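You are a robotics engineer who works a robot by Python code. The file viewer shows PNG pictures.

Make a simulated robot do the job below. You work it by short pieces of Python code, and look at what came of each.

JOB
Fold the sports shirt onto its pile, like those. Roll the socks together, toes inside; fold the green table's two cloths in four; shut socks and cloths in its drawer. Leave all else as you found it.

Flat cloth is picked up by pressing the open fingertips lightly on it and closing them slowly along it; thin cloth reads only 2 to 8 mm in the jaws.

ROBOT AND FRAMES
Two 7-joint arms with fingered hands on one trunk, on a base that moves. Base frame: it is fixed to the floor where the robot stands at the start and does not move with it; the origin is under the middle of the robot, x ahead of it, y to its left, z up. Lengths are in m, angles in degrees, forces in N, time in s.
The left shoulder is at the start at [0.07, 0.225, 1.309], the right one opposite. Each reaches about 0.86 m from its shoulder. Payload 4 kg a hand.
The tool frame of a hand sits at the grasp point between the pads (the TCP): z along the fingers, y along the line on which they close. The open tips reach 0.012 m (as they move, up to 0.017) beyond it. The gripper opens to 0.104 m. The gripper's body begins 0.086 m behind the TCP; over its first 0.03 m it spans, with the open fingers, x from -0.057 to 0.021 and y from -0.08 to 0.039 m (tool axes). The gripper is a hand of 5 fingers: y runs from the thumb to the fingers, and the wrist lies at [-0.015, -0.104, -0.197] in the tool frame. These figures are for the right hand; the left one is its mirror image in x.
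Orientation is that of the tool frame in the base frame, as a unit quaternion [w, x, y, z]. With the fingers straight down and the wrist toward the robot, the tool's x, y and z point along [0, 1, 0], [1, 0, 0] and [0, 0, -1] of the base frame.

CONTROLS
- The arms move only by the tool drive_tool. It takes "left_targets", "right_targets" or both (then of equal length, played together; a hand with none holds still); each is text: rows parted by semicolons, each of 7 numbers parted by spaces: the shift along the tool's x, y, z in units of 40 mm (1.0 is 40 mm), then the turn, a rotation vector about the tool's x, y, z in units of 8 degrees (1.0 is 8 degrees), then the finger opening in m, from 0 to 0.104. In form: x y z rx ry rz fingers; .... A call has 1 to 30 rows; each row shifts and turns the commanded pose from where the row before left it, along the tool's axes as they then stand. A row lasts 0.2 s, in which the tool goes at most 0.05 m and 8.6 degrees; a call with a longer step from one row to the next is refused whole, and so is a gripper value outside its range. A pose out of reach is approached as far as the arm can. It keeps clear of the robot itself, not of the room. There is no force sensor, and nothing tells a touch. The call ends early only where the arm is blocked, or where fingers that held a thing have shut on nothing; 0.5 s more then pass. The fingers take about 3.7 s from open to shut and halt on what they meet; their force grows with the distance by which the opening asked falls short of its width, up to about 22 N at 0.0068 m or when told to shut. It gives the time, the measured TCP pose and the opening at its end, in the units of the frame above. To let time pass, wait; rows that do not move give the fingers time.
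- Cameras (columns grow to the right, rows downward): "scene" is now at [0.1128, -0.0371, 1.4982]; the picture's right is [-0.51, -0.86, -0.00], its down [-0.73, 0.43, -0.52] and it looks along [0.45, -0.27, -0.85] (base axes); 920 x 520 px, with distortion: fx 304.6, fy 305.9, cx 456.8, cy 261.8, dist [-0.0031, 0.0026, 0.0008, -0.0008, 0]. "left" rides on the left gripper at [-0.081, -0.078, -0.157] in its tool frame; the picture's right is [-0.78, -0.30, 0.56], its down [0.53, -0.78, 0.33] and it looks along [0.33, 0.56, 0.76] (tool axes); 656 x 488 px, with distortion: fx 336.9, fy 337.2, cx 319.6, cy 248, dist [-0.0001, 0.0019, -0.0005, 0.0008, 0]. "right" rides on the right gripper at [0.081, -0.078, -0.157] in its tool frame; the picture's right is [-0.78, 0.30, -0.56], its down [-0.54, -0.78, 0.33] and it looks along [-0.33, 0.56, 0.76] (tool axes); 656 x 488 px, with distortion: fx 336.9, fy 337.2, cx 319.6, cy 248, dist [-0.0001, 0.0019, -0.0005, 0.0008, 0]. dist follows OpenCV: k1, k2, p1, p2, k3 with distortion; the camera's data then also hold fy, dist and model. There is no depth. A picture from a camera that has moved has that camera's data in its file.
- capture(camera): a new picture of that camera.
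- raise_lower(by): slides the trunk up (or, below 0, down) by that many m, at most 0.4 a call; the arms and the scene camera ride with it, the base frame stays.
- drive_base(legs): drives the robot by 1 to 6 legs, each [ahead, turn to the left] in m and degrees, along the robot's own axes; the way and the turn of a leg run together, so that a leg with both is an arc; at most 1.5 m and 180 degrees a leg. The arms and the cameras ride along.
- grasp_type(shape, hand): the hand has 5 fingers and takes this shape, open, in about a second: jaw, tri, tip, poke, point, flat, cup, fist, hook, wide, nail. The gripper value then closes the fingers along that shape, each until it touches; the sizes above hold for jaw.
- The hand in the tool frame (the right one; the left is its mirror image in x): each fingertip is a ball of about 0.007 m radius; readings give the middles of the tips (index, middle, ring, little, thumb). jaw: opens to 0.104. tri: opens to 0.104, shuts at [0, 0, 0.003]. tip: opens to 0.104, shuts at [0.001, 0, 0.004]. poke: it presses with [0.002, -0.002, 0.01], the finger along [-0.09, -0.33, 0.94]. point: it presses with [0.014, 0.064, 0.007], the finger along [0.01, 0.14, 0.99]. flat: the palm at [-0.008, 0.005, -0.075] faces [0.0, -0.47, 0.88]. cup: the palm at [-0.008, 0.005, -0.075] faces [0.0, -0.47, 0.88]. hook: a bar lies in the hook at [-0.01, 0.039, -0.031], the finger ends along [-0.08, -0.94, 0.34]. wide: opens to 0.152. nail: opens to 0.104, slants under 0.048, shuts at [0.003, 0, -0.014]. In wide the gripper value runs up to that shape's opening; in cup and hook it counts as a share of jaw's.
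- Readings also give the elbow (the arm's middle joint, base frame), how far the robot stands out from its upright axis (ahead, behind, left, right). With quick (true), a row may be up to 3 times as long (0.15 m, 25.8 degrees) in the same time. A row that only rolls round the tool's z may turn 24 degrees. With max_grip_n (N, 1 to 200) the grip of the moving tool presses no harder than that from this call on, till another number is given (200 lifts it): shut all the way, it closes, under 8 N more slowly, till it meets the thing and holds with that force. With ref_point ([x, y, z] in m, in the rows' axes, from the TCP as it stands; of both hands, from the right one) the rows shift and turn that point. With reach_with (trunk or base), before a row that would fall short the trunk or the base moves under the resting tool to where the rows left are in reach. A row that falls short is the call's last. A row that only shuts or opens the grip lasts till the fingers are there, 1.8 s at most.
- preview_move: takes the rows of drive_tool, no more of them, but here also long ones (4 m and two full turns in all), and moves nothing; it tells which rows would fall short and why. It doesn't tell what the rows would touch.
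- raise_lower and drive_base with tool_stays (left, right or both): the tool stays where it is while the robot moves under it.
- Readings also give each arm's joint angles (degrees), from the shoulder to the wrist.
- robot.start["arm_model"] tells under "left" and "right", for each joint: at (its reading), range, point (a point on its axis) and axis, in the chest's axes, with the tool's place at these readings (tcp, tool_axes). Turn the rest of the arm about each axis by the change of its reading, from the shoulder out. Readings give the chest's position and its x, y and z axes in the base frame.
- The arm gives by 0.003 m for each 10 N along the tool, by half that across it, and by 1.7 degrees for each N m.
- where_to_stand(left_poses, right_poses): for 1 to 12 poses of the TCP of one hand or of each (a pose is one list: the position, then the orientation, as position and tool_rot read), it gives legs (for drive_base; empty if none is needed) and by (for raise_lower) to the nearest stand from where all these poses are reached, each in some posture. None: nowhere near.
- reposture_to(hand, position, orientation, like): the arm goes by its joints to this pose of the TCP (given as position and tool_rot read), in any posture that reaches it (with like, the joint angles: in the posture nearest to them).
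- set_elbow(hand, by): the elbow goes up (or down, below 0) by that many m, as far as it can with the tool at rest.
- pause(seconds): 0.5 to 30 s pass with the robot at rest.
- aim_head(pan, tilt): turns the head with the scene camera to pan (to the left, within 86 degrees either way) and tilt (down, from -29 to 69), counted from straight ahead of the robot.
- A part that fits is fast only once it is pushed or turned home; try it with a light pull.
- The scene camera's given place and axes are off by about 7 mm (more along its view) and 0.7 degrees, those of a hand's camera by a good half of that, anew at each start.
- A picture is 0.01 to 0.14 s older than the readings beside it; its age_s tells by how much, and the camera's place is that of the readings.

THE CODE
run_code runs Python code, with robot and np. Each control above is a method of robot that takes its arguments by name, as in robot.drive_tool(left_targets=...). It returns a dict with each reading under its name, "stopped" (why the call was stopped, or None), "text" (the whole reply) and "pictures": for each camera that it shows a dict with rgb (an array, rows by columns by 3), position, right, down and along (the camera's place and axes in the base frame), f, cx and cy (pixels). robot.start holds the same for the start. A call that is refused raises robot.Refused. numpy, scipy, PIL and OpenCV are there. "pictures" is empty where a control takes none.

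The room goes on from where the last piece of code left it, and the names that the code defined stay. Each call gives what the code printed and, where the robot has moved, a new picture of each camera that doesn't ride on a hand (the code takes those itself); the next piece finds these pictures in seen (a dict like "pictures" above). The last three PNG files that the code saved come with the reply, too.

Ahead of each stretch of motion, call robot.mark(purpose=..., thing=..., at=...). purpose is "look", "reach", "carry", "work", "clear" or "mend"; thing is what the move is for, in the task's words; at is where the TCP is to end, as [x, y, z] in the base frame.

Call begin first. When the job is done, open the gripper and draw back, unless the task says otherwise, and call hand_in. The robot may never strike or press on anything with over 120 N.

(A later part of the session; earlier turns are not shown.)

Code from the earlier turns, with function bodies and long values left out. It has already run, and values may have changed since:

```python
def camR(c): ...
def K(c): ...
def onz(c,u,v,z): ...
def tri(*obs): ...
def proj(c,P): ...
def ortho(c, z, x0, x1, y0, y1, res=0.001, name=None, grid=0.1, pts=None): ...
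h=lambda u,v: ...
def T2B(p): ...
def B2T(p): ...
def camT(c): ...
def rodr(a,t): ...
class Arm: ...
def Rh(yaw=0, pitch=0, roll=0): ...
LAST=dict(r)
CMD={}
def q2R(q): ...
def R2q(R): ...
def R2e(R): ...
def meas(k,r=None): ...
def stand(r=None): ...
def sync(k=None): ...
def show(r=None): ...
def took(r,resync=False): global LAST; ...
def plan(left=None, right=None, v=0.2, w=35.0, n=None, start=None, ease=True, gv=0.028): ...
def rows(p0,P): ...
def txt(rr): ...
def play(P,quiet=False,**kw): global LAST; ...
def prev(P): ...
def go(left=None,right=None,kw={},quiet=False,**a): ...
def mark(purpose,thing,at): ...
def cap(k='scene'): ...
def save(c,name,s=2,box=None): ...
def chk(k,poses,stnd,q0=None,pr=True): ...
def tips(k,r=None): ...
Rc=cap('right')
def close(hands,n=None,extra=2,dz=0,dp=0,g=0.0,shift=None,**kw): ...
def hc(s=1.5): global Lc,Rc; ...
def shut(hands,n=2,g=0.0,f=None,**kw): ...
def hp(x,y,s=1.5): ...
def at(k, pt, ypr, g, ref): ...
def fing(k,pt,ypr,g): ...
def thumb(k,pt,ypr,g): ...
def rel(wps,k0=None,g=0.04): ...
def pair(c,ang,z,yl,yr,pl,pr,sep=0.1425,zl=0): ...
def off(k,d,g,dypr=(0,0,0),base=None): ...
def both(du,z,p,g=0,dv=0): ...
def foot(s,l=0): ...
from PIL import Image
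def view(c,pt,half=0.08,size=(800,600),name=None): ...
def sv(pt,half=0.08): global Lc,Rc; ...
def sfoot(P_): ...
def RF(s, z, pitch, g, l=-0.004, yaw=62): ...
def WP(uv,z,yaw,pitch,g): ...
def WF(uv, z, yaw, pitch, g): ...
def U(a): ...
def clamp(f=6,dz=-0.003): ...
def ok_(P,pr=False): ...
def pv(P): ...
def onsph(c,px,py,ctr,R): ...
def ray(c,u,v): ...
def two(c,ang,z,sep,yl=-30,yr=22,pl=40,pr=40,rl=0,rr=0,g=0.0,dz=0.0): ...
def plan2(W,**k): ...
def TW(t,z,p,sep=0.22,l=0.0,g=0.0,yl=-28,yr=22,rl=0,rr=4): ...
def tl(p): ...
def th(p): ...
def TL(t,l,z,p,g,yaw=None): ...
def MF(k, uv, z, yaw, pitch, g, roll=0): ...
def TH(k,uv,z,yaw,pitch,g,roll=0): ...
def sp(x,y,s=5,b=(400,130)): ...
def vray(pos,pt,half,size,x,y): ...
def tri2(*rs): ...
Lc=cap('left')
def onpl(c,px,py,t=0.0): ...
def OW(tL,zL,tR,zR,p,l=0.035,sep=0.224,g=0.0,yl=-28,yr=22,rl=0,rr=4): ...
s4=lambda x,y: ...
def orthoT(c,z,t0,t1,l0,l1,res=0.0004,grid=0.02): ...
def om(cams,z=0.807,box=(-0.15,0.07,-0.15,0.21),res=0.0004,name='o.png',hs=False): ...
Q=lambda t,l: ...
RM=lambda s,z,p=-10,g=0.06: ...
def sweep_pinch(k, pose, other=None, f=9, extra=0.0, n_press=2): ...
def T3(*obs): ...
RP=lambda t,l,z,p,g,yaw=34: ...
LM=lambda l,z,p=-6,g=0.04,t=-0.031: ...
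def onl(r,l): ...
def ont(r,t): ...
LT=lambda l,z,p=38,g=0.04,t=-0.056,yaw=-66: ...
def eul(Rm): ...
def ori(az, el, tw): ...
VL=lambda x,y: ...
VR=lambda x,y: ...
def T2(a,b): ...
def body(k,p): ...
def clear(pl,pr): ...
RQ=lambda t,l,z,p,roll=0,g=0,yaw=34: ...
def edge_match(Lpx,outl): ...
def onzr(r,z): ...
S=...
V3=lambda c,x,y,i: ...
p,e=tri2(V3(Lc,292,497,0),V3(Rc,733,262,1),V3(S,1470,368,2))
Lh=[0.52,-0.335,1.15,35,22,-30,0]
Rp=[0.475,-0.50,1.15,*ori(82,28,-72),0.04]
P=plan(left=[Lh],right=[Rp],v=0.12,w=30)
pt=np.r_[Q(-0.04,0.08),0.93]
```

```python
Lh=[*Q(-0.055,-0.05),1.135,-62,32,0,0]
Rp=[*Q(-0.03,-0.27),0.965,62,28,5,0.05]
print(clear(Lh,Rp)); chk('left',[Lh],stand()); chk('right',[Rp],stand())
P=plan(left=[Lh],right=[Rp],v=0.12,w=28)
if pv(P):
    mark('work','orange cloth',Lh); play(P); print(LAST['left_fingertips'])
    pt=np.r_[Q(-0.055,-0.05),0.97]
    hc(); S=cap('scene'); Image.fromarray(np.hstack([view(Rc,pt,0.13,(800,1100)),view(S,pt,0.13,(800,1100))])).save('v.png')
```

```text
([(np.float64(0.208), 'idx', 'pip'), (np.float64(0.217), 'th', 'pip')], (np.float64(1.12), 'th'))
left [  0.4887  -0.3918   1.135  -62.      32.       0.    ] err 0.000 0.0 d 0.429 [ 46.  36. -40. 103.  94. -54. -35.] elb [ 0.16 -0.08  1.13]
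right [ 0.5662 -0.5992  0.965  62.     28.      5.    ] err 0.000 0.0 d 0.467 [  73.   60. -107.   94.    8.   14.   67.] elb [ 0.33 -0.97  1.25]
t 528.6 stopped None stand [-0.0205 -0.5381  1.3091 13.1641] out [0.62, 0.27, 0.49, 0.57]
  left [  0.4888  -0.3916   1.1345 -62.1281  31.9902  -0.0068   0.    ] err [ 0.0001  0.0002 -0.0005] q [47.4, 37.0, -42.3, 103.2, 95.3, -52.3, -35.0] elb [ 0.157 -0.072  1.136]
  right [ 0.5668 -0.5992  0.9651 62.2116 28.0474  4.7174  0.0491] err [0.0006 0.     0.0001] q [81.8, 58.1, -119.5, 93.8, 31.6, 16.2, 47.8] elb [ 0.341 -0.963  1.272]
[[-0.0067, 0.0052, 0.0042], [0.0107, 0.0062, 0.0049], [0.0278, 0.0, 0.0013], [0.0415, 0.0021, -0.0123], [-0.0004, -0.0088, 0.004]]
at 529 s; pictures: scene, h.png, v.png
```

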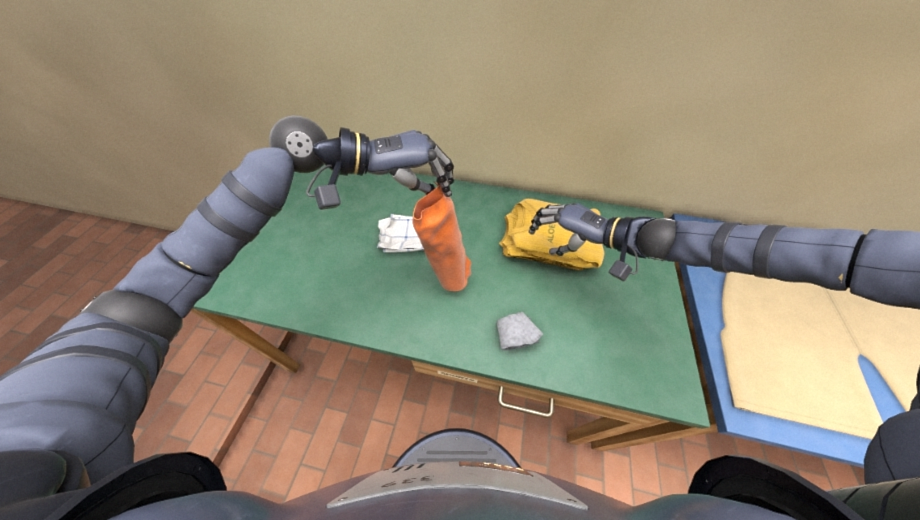

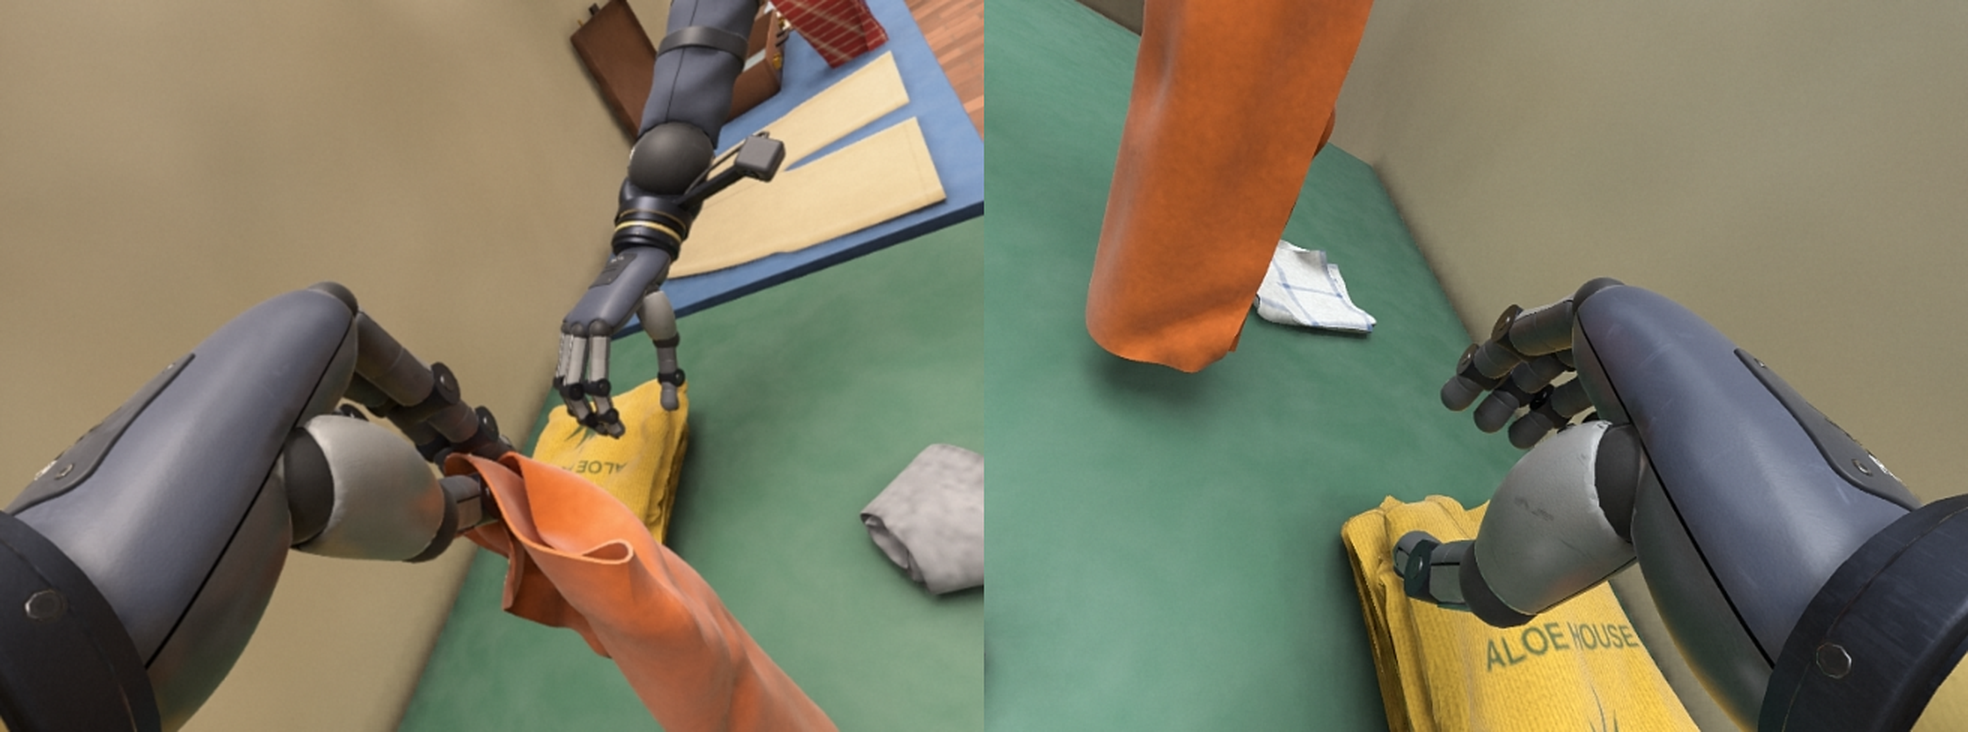

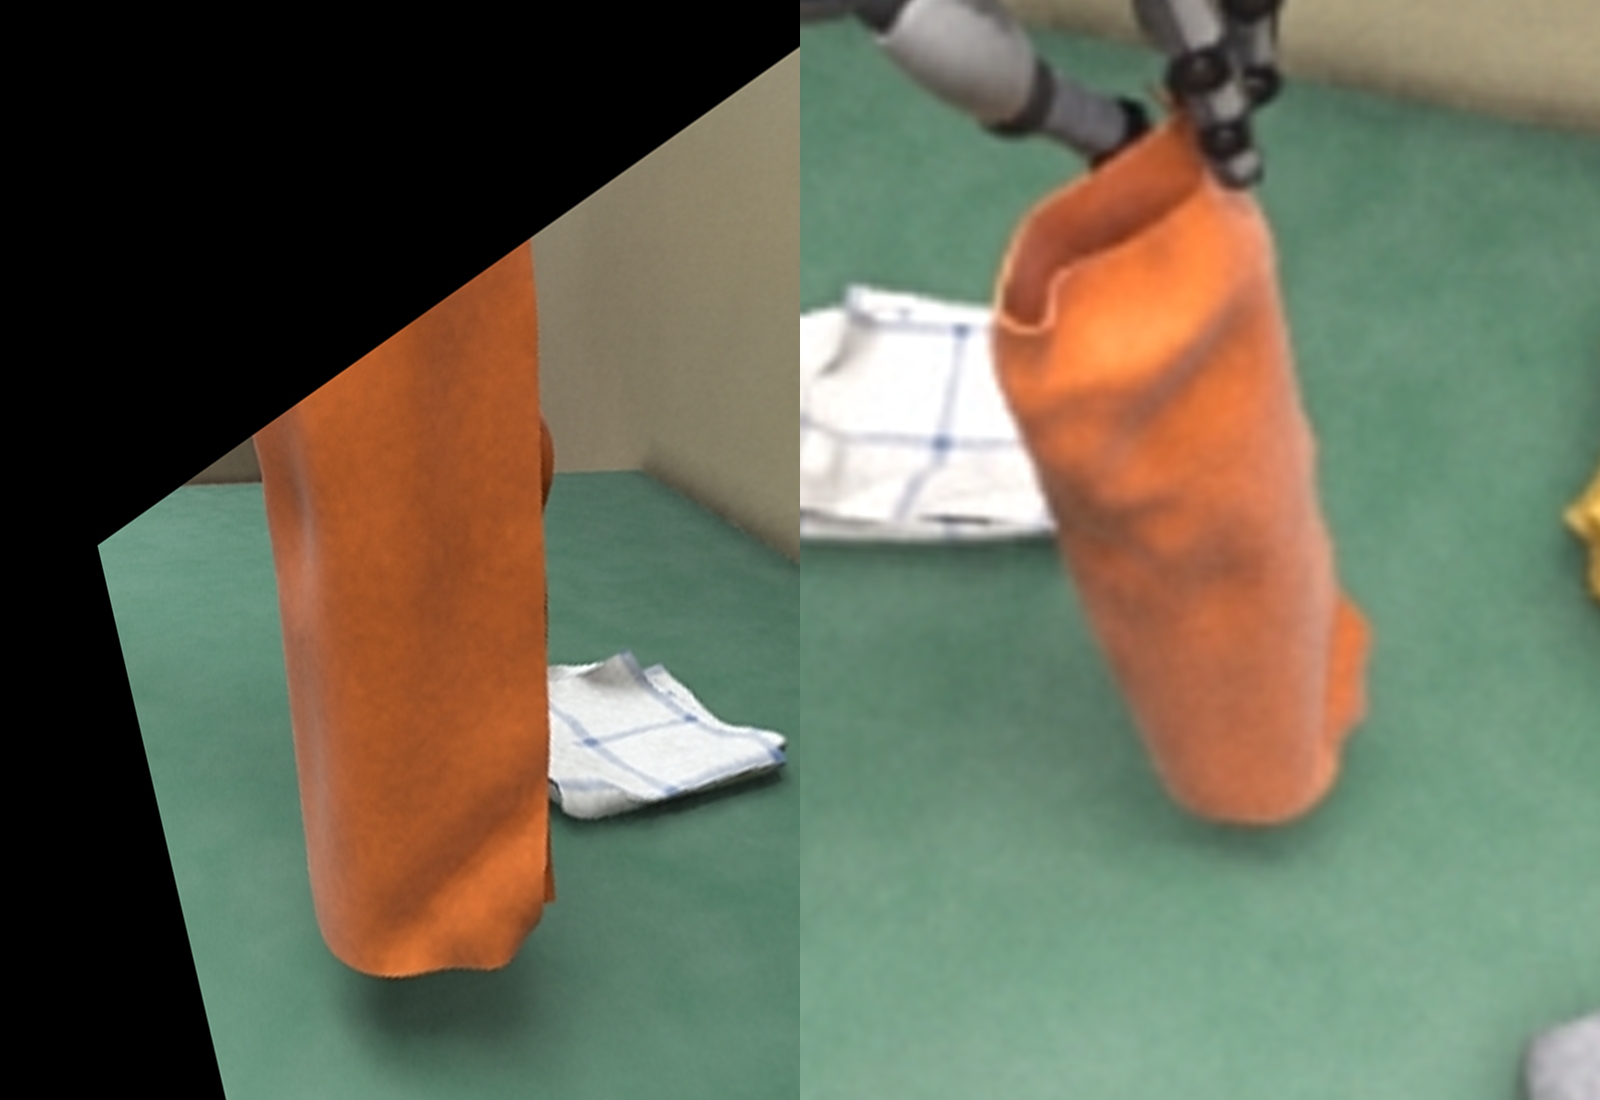

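```python
VA=lambda x,y: vray(Rc['position'],pt,0.13,(800,1100),x,y); VS=lambda x,y: vray(S['position'],pt,0.13,(800,1100),x-800,y)
for a,b in [((505,965),(1365,715)),((545,915),(1370,635)),((440,968),(1340,750)),((548,790),(1340,595)),((400,975),(1325,790)),((553,902),(1300,640))]:
    print(a,b,T2(VA(*a),VS(*b)))
print(tl(Rc['position']),Rc['position'][2])
p2=np.r_[Q(-0.01,-0.08),0.875]
Image.fromarray(np.hstack([view(Rc,p2,0.06,(800,800)),view(S,p2,0.06,(800,800))])).save('v2.png')
for y,r in [(-100,0),(-115,0),(-110,15)]:
    pz=[*Q(-0.05,0.0),1.25,y,25,r,0]; chk('left',[pz],stand()); print(pv(plan(left=[pz])))
```

```text
(505, 965) (1365, 715) (array([-0.0433, -0.111 ,  0.8521]), [0.0027, 0.0027])
(545, 915) (1370, 635) (array([-0.0256, -0.1114,  0.8698]), [0.0079, 0.0079])
(440, 968) (1340, 750) (array([-0.0603, -0.1021,  0.8512]), [0.0043, 0.0043])
(548, 790) (1340, 595) (array([-0.0236, -0.0986,  0.902 ]), [0.0018, 0.0018])
(400, 975) (1325, 790) (array([-0.0732, -0.097 ,  0.8473]), [0.0025, 0.0025])
(553, 902) (1300, 640) (array([-0.0093, -0.0859,  0.8482]), [0.0038, 0.0038])
[-0.1774 -0.3336] 1.0720999999999998
left [   0.4815   -0.3421    1.25   -100.       25.        0.    ] err 0.000 0.0 d 0.553 [ 76.  27. -47.  68. 124. -97. -63.] elb [ 0.25 -0.1   1.25]
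True
left [   0.4815   -0.3421    1.25   -115.       25.        0.    ] err 0.000 0.0 d 0.590 [  83.   20.  -56.   53.  131. -109.  -76.] elb [ 0.28 -0.14  1.28]
True
left [   0.4815   -0.3421    1.25   -110.       25.       15.    ] err 0.000 0.0 d 0.535 [ 73.  29. -43.  74. 123. -94. -73.] elb [ 0.24 -0.1   1.23]
True
at 530 s; pictures: scene, v2.png
```

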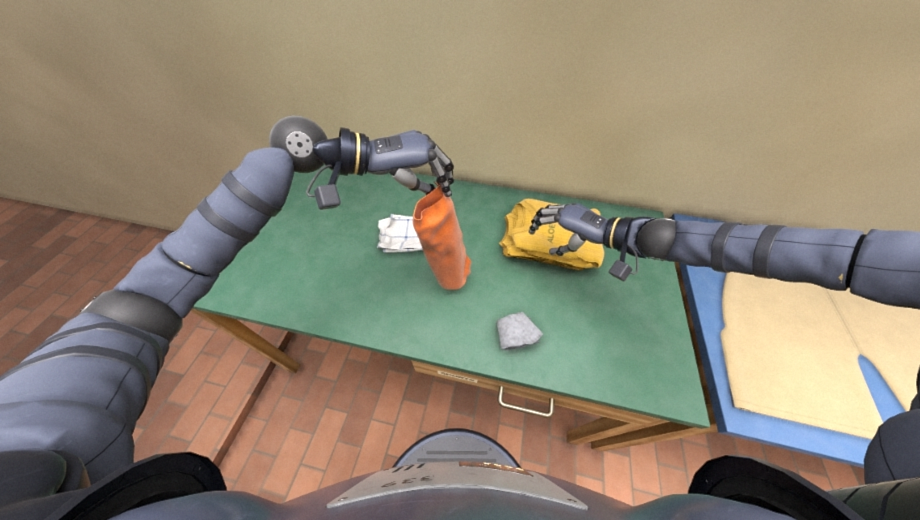

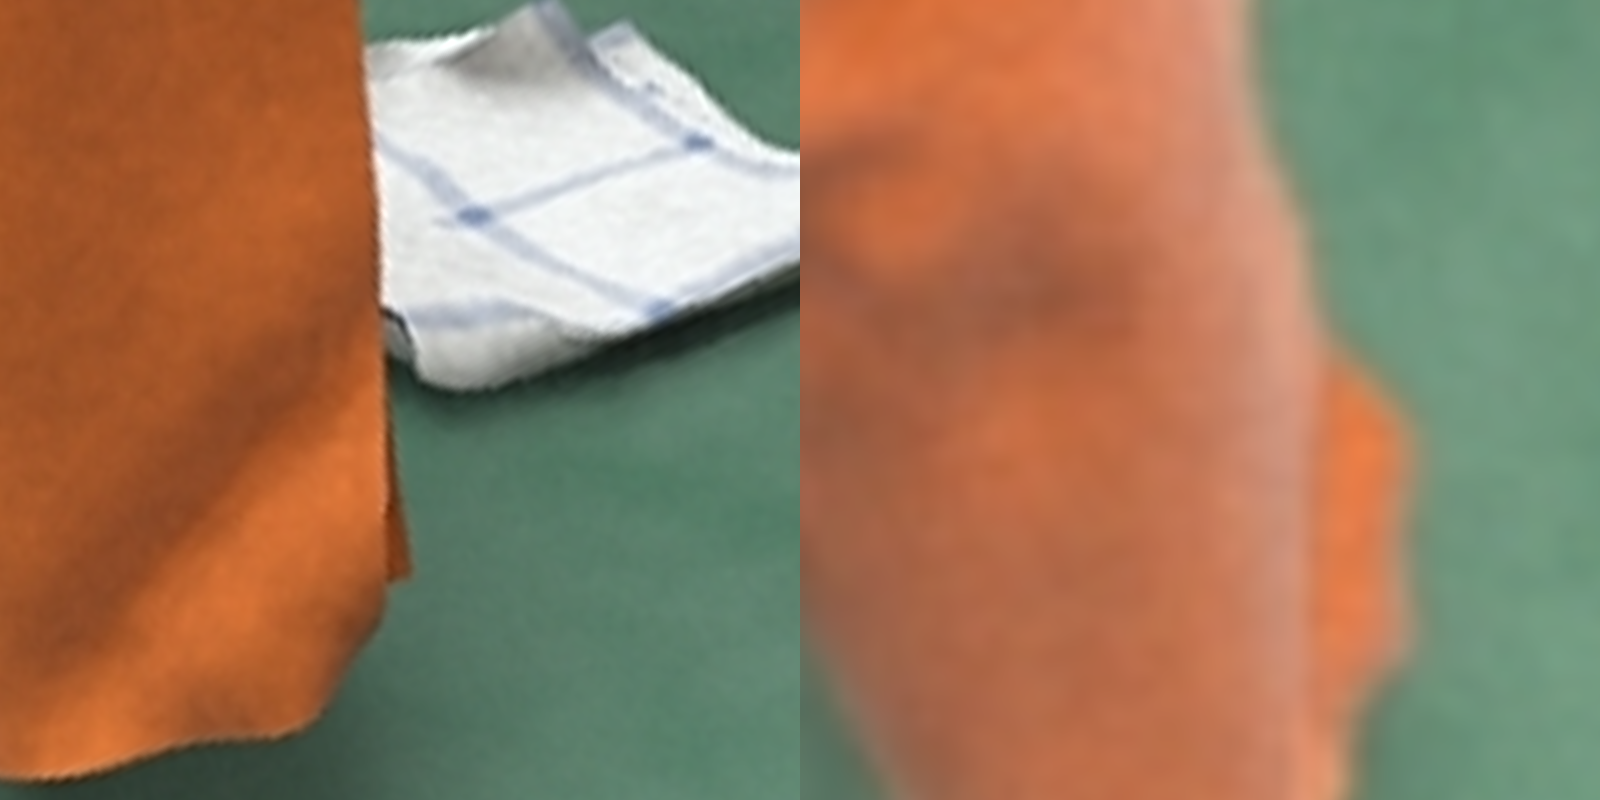

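```python
Lh=[*Q(-0.05,-0.02),1.265,-112,25,10,0]
Rp=[*Q(0.02,-0.16),1.02,*ori(128,25,-70),0.04]; Rg=[*Q(-0.02,-0.085),1.0,*ori(135,25,-70),0.03]; print(np.round(Rp,2))
chk('left',[Lh],stand()); chk('right',[Rp,Rg],stand())
print(pv(plan(right=[Rp,Rg])))
P=plan(left=[Lh],right=[Rp],v=0.13,w=30)
if pv(P):
    mark('mend','orange cloth',Rp); play(P); print(LAST['left_fingertips'])
    pt=np.r_[Q(-0.04,-0.05),1.02]
    hc(); S=cap('scene'); Image.fromarray(np.hstack([view(Rc,pt,0.10,(900,900)),view(S,pt,0.10,(900,900))])).save('v.png')
```

```text
[ 0.59 -0.48  1.02 46.74 18.06 63.61  0.04]
left [   0.4863   -0.3615    1.265  -112.       25.       10.    ] err 0.000 0.0 d 0.558 [ 78.  23. -47.  66. 125. -98. -72.] elb [ 0.27 -0.12  1.26]
right [ 0.5881 -0.4804  1.02   46.7447 18.0578 63.6078] err 0.000 0.0 d 0.596 [  69.   31. -101.   50.    6.   59.  122.] elb [ 0.4  -0.83  1.2 ]
right [ 0.5312 -0.4173  1.     53.7447 18.0578 63.6078] err 0.000 0.0 d 0.587 [ 65.  26. -96.  55.  -1.  55. 123.] elb [ 0.4  -0.8   1.18]
True
t 532.8 stopped None stand [-0.0204 -0.5382  1.3096 13.1641] out [0.69, 0.27, 0.41, 0.44]
  left [   0.4855   -0.3619    1.2649 -112.0307   24.89      9.8934    0.    ] err [-0.0009 -0.0004 -0.0001] q [75.7, 21.1, -41.3, 66.6, 120.6, -101.4, -70.3] elb [ 0.27  -0.129  1.247]
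  right [ 0.5884 -0.48    1.0199 46.647  17.8551 63.6088  0.0406] err [ 0.0003  0.0004 -0.0001] q [77.5, 28.7, -121.6, 50.3, 27.5, 61.1, 113.5] elb [ 0.412 -0.816  1.235]
[[-0.0057, 0.0047, 0.0045], [0.0107, 0.0062, 0.0049], [0.0278, 0.0, 0.0013], [0.0415, 0.0021, -0.0123], [-0.0004, -0.0088, 0.004]]
at 534 s; pictures: scene, h.png, v.png
```

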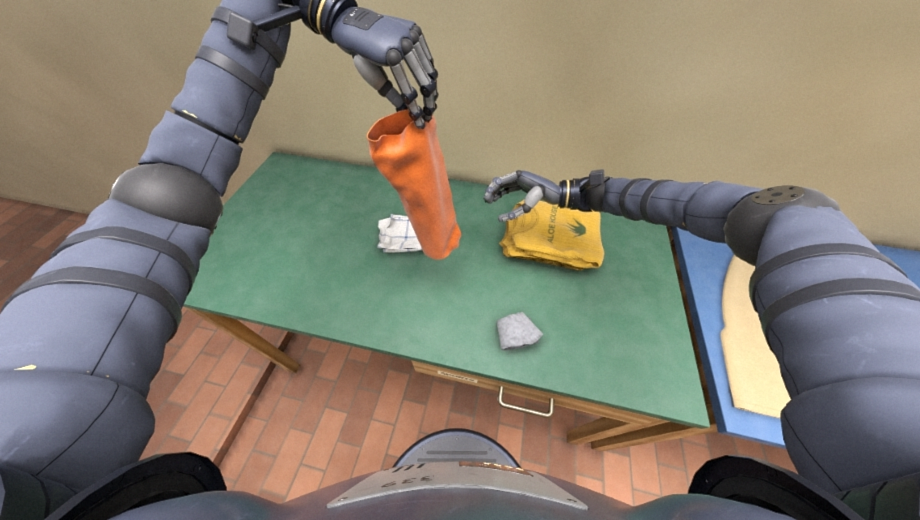

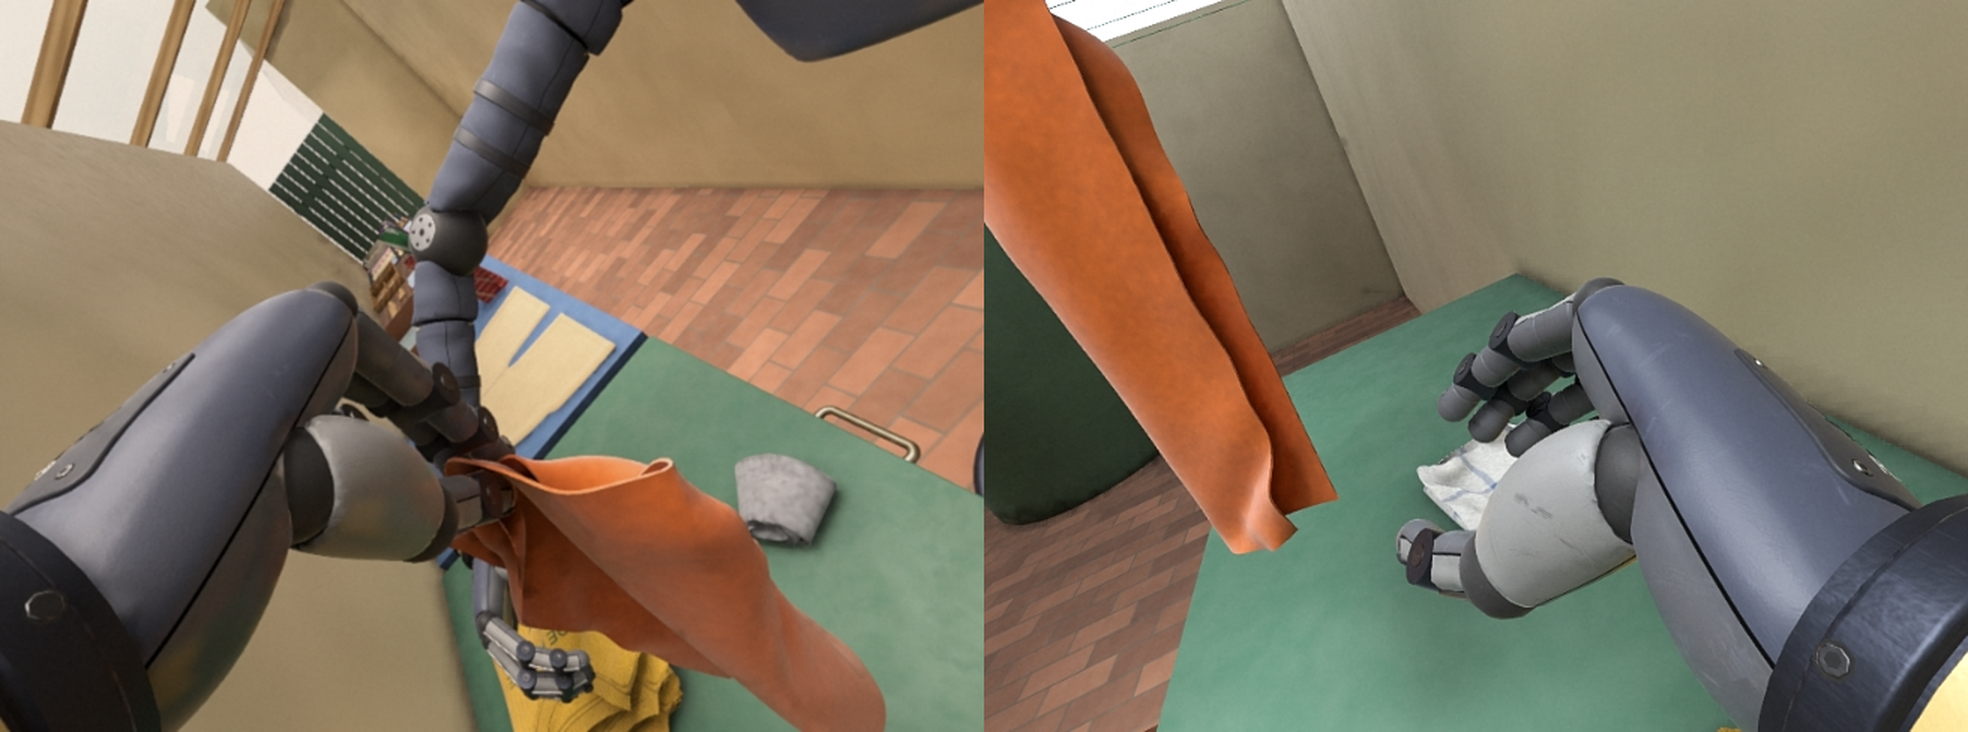

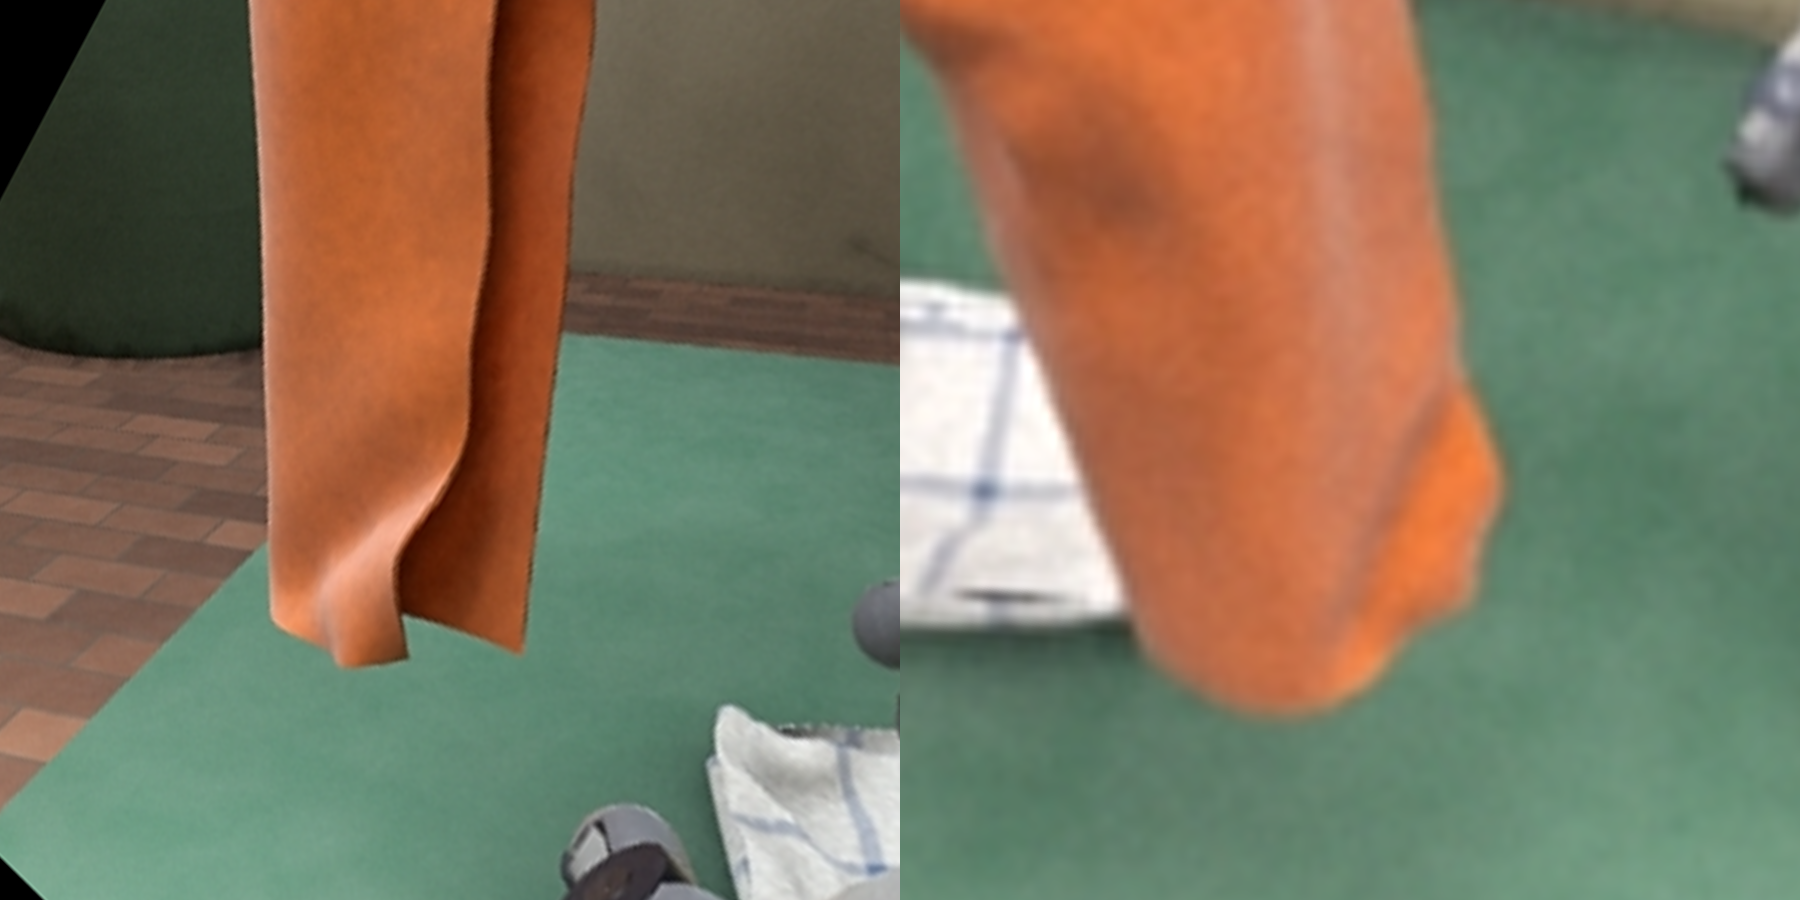

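```python
VA=lambda x,y: vray(Rc['position'],pt,0.10,(900,900),x,y); VS=lambda x,y: vray(S['position'],pt,0.10,(900,900),x-900,y)
print('cam',tl(Rc['position']),Rc['position'][2])
for a,b in [((340,666),(1470,600)),((408,658),(1470,600)),((400,555),(1503,485)),((465,440),(1468,385)),((272,622),(1300,715))]:
    print(a,b,T2(VA(*a),VS(*b)))
for nm,px in dict(B1=(522,656),B2=(408,658),B2b=(340,666),inner=(402,614),sil=(272,622)).items(): print(nm,[onzr(VA(*px),z) for z in (0.972,0.978,0.984,0.99)])
# left camera sees the lower end too
print(onzr(ray(*hp(880,720)),0.985), tl(Lc['position']),Lc['position'][2])
save(Lc,'s.png',4,box=(280,270,620,488))
```

```text
cam [-0.0225 -0.3119] 1.1315999999999997
(340, 666) (1470, 600) (array([-0.0584, -0.08  ,  0.9854]), [0.004, 0.004])
(408, 658) (1470, 600) (array([-0.0487, -0.0773,  0.9814]), [0.0019, 0.0019])
(400, 555) (1503, 485) (array([-0.046 , -0.0851,  1.0137]), [0.0023, 0.0023])
(465, 440) (1468, 385) (array([-0.0342, -0.0761,  1.0345]), [0.0015, 0.0015])
(272, 622) (1300, 715) (array([-0.0817, -0.0422,  0.9721]), [0.0031, 0.0031])
B1 [array([-0.0229, -0.0574]), array([-0.0228, -0.067 ]), array([-0.0228, -0.0766]), array([-0.0228, -0.0861])]
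B2 [array([-0.049, -0.06 ]), array([-0.048 , -0.0695]), array([-0.047, -0.079]), array([-0.046 , -0.0884])]
B2b [array([-0.0641, -0.0644]), array([-0.0626, -0.0737]), array([-0.061, -0.083]), array([-0.0594, -0.0923])]
inner [array([-0.0524, -0.0403]), array([-0.0513, -0.0505]), array([-0.0502, -0.0608]), array([-0.049, -0.071])]
sil [array([-0.0834, -0.0462]), array([-0.0811, -0.0562]), array([-0.0788, -0.0662]), array([-0.0765, -0.0762])]
[-0.0509  0.0047] [-0.0606  0.1475] 1.3590999999999998
at 534 s; pictures: s.png
```

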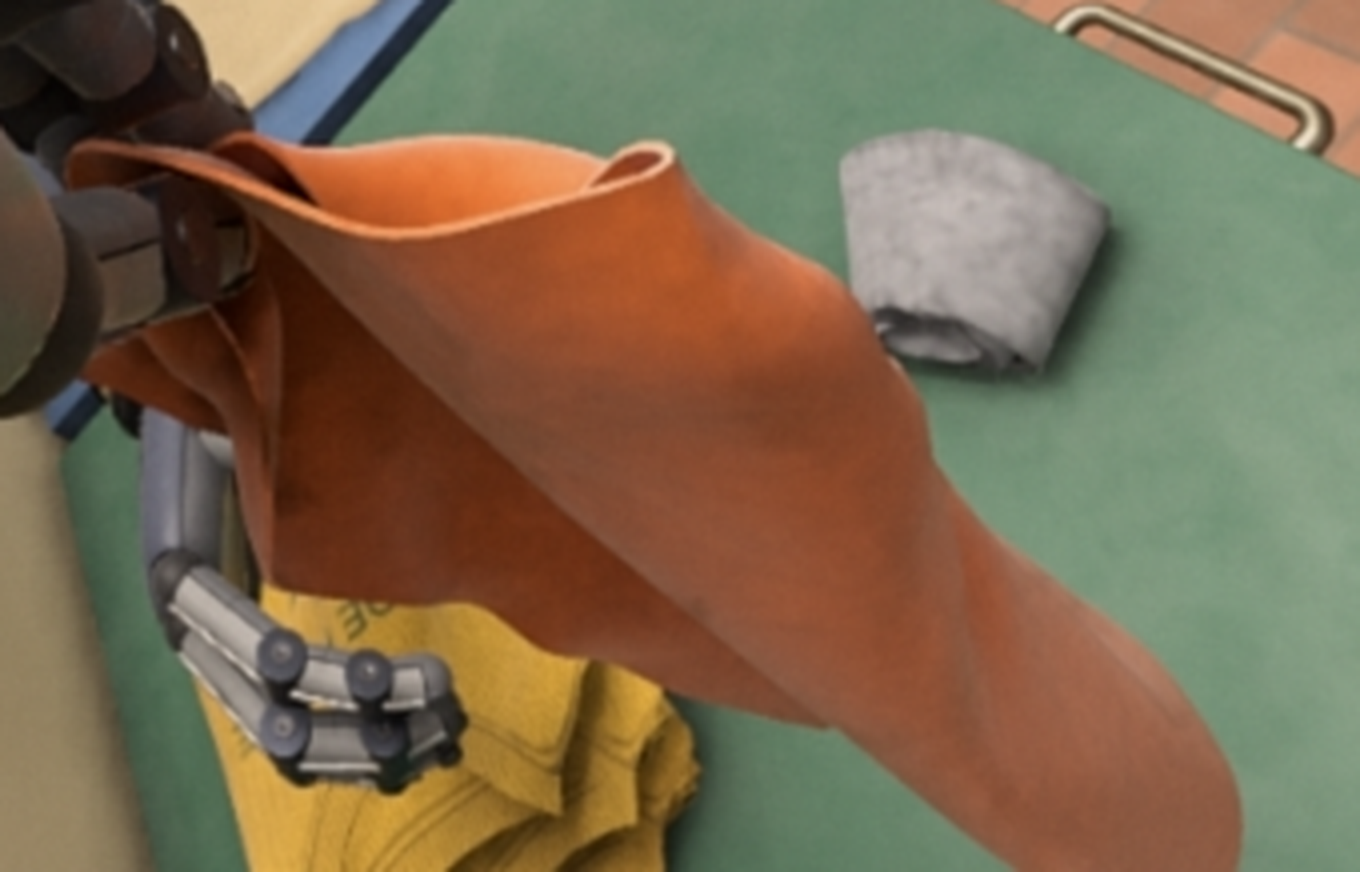

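```python
pl=np.array([(270,580),(480,603),(540,648),(690,700),(830,728),(950,750),(1050,768)],float)
pl=np.vstack([pl[i]+(pl[i+1]-pl[i])*s for i in range(len(pl)-1) for s in np.linspace(0,1,20)])
for px in [(595,30),(575,200),(555,370),(538,520),(522,656)]:
    best=[]
    for q in pl:
        p,e=tri2(VA(*px),ray(Lc,280+(q[0]+.5)/4-.5,270+(q[1]+.5)/4-.5)); best.append((e[0],p,q))
    e,p,q=min(best,key=lambda x:x[0]); print(px,np.r_[tl(p),p[2]],e,q.round())
for px in [(1240,830),(1050,872),(950,780),(1180,690)]: print(px,[onzr(ray(Lc,280+px[0]/4,270+px[1]/4),z) for z in (0.975,1.02)])
for px in [(1145,650),(1200,700),(1300,715),(1380,670)]: print('scene',onzr(VS(*px),0.975))
```

```text
(595, 30) [-0.0116 -0.0395  1.1083] 0.0001 [611. 673.]
(575, 200) [-0.0142 -0.0429  1.0746] 0.0 [705. 703.]
(555, 370) [-0.0173 -0.0503  1.0395] 0.0001 [778. 718.]
(538, 520) [-0.0199 -0.0575  1.0071] 0.0002 [836. 729.]
(522, 656) [-0.0227 -0.0641  0.9762] 0.0002 [887. 738.]
(1240, 830) [array([-0.0539,  0.0021]), array([-0.0547,  0.0192])]
(1050, 872) [array([-0.0221, -0.0224]), array([-0.0266, -0.0025])]
(950, 780) [array([-0.0241, -0.0479]), array([-0.0284, -0.025 ])]
(1180, 690) [array([-0.072 , -0.0176]), array([-0.0706,  0.0018])]
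scene [-0.0639 -0.0041]
scene [-0.0774 -0.0179]
scene [-0.0804 -0.0407]
scene [-0.067  -0.0582]
at 534 s; pictures: none, as the robot has not moved
```

```python
o_=ori(127,25,-72)
G=np.array([-0.046,-0.055]); d_=np.array([-0.39,0.92])
W=[[*Q(*(G-0.06*d_)),1.008,*o_,0.062],[*Q(*G),0.996,*o_,0.06]]
P=plan(right=W,v=0.09)
if pv(P):
    mark('reach','orange cloth',W[-1]); play(P,quiet=True)
    pt=np.r_[Q(*G),1.0]
    hc(); S=cap('scene'); Image.fromarray(np.hstack([view(Rc,pt,0.07,(660,660)),view(S,pt,0.07,(660,660)),view(Lc,pt,0.07,(660,660))])).save('v.png')
```

```text
at 536 s; pictures: scene, h.png, v.png
```

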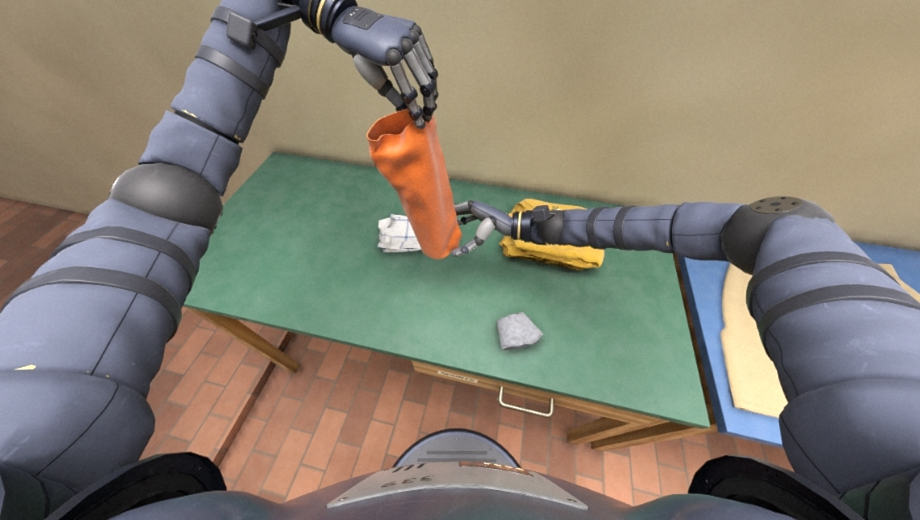

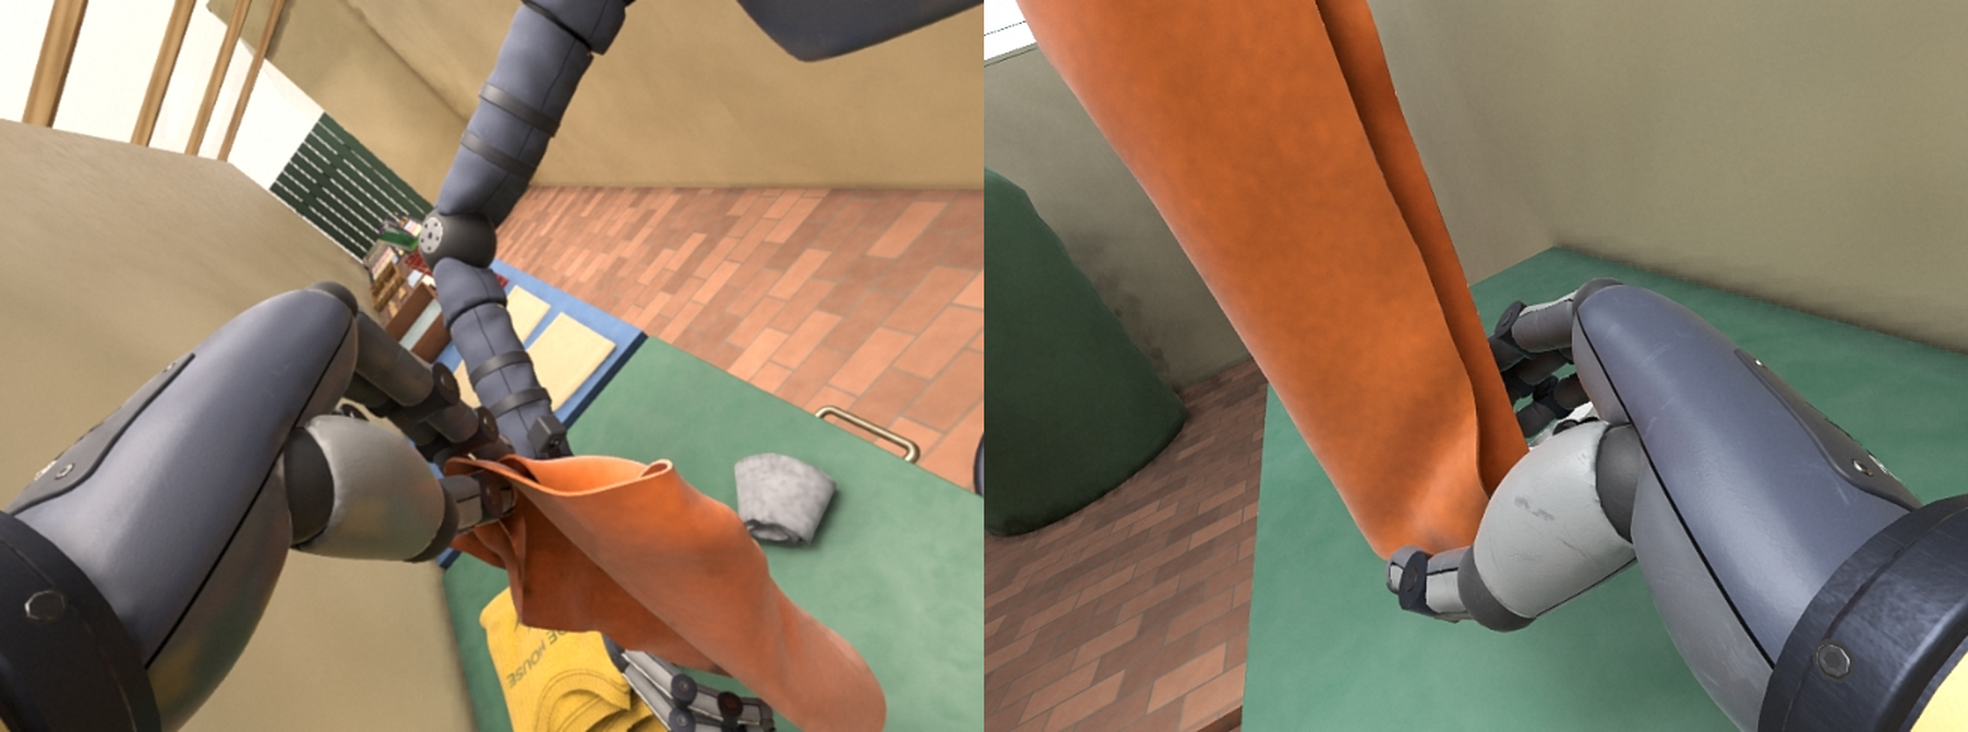

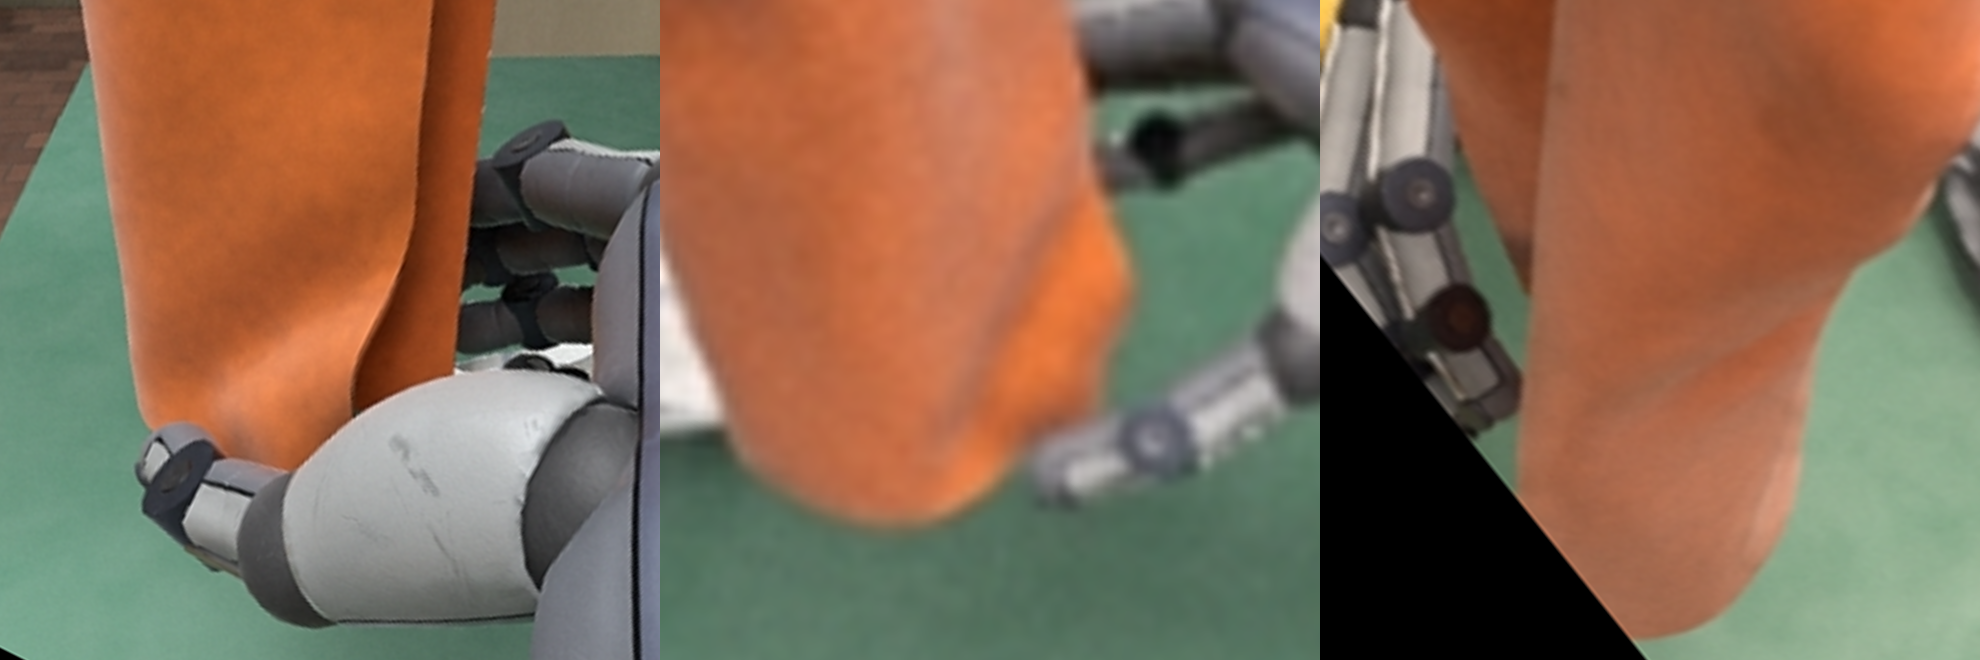

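```python
p=np.array([*Q(-0.044,-0.060),0.999,*ori(119,25,-75),0.06])
c0=CMD['right'].copy()
rows_=[np.r_[(c0+(p-c0)*s)[:6],0.0] for s in (0.35,0.7,1,1,1)]
play(dict(right=np.array(rows_)),max_grip_n=7.5); print(LAST['right_fingertips'])
hc(); S=cap('scene'); Image.fromarray(np.hstack([view(Rc,pt,0.07,(660,660)),view(S,pt,0.07,(660,660)),view(Lc,pt,0.07,(660,660))])).save('v.png')
```

```text
t 537.7 stopped None stand [-0.0206 -0.5383  1.3093 13.1641] out [0.68, 0.27, 0.41, 0.48]
  left [   0.4853   -0.3618    1.2648 -111.8816   24.9093    9.7442    0.    ] err [-0.0011 -0.0003 -0.0002] q [75.7, 21.2, -41.3, 66.6, 120.6, -101.3, -70.2] elb [ 0.27  -0.129  1.247]
  right [ 0.5021 -0.3982  0.999  35.4277 13.6541 64.2199  0.0263] err [ 0.0003  0.0007 -0.    ] q [71.2, 35.1, -110.0, 83.0, 39.3, 24.5, 94.7] elb [ 0.395 -0.852  1.212]
[[0.006, 0.0181, 0.0036], [-0.0113, 0.0177, 0.0035], [-0.0284, 0.0178, 0.0], [-0.0432, 0.0434, -0.012], [-0.0002, -0.0229, 0.002]]
at 539 s; pictures: scene, h.png, v.png
```

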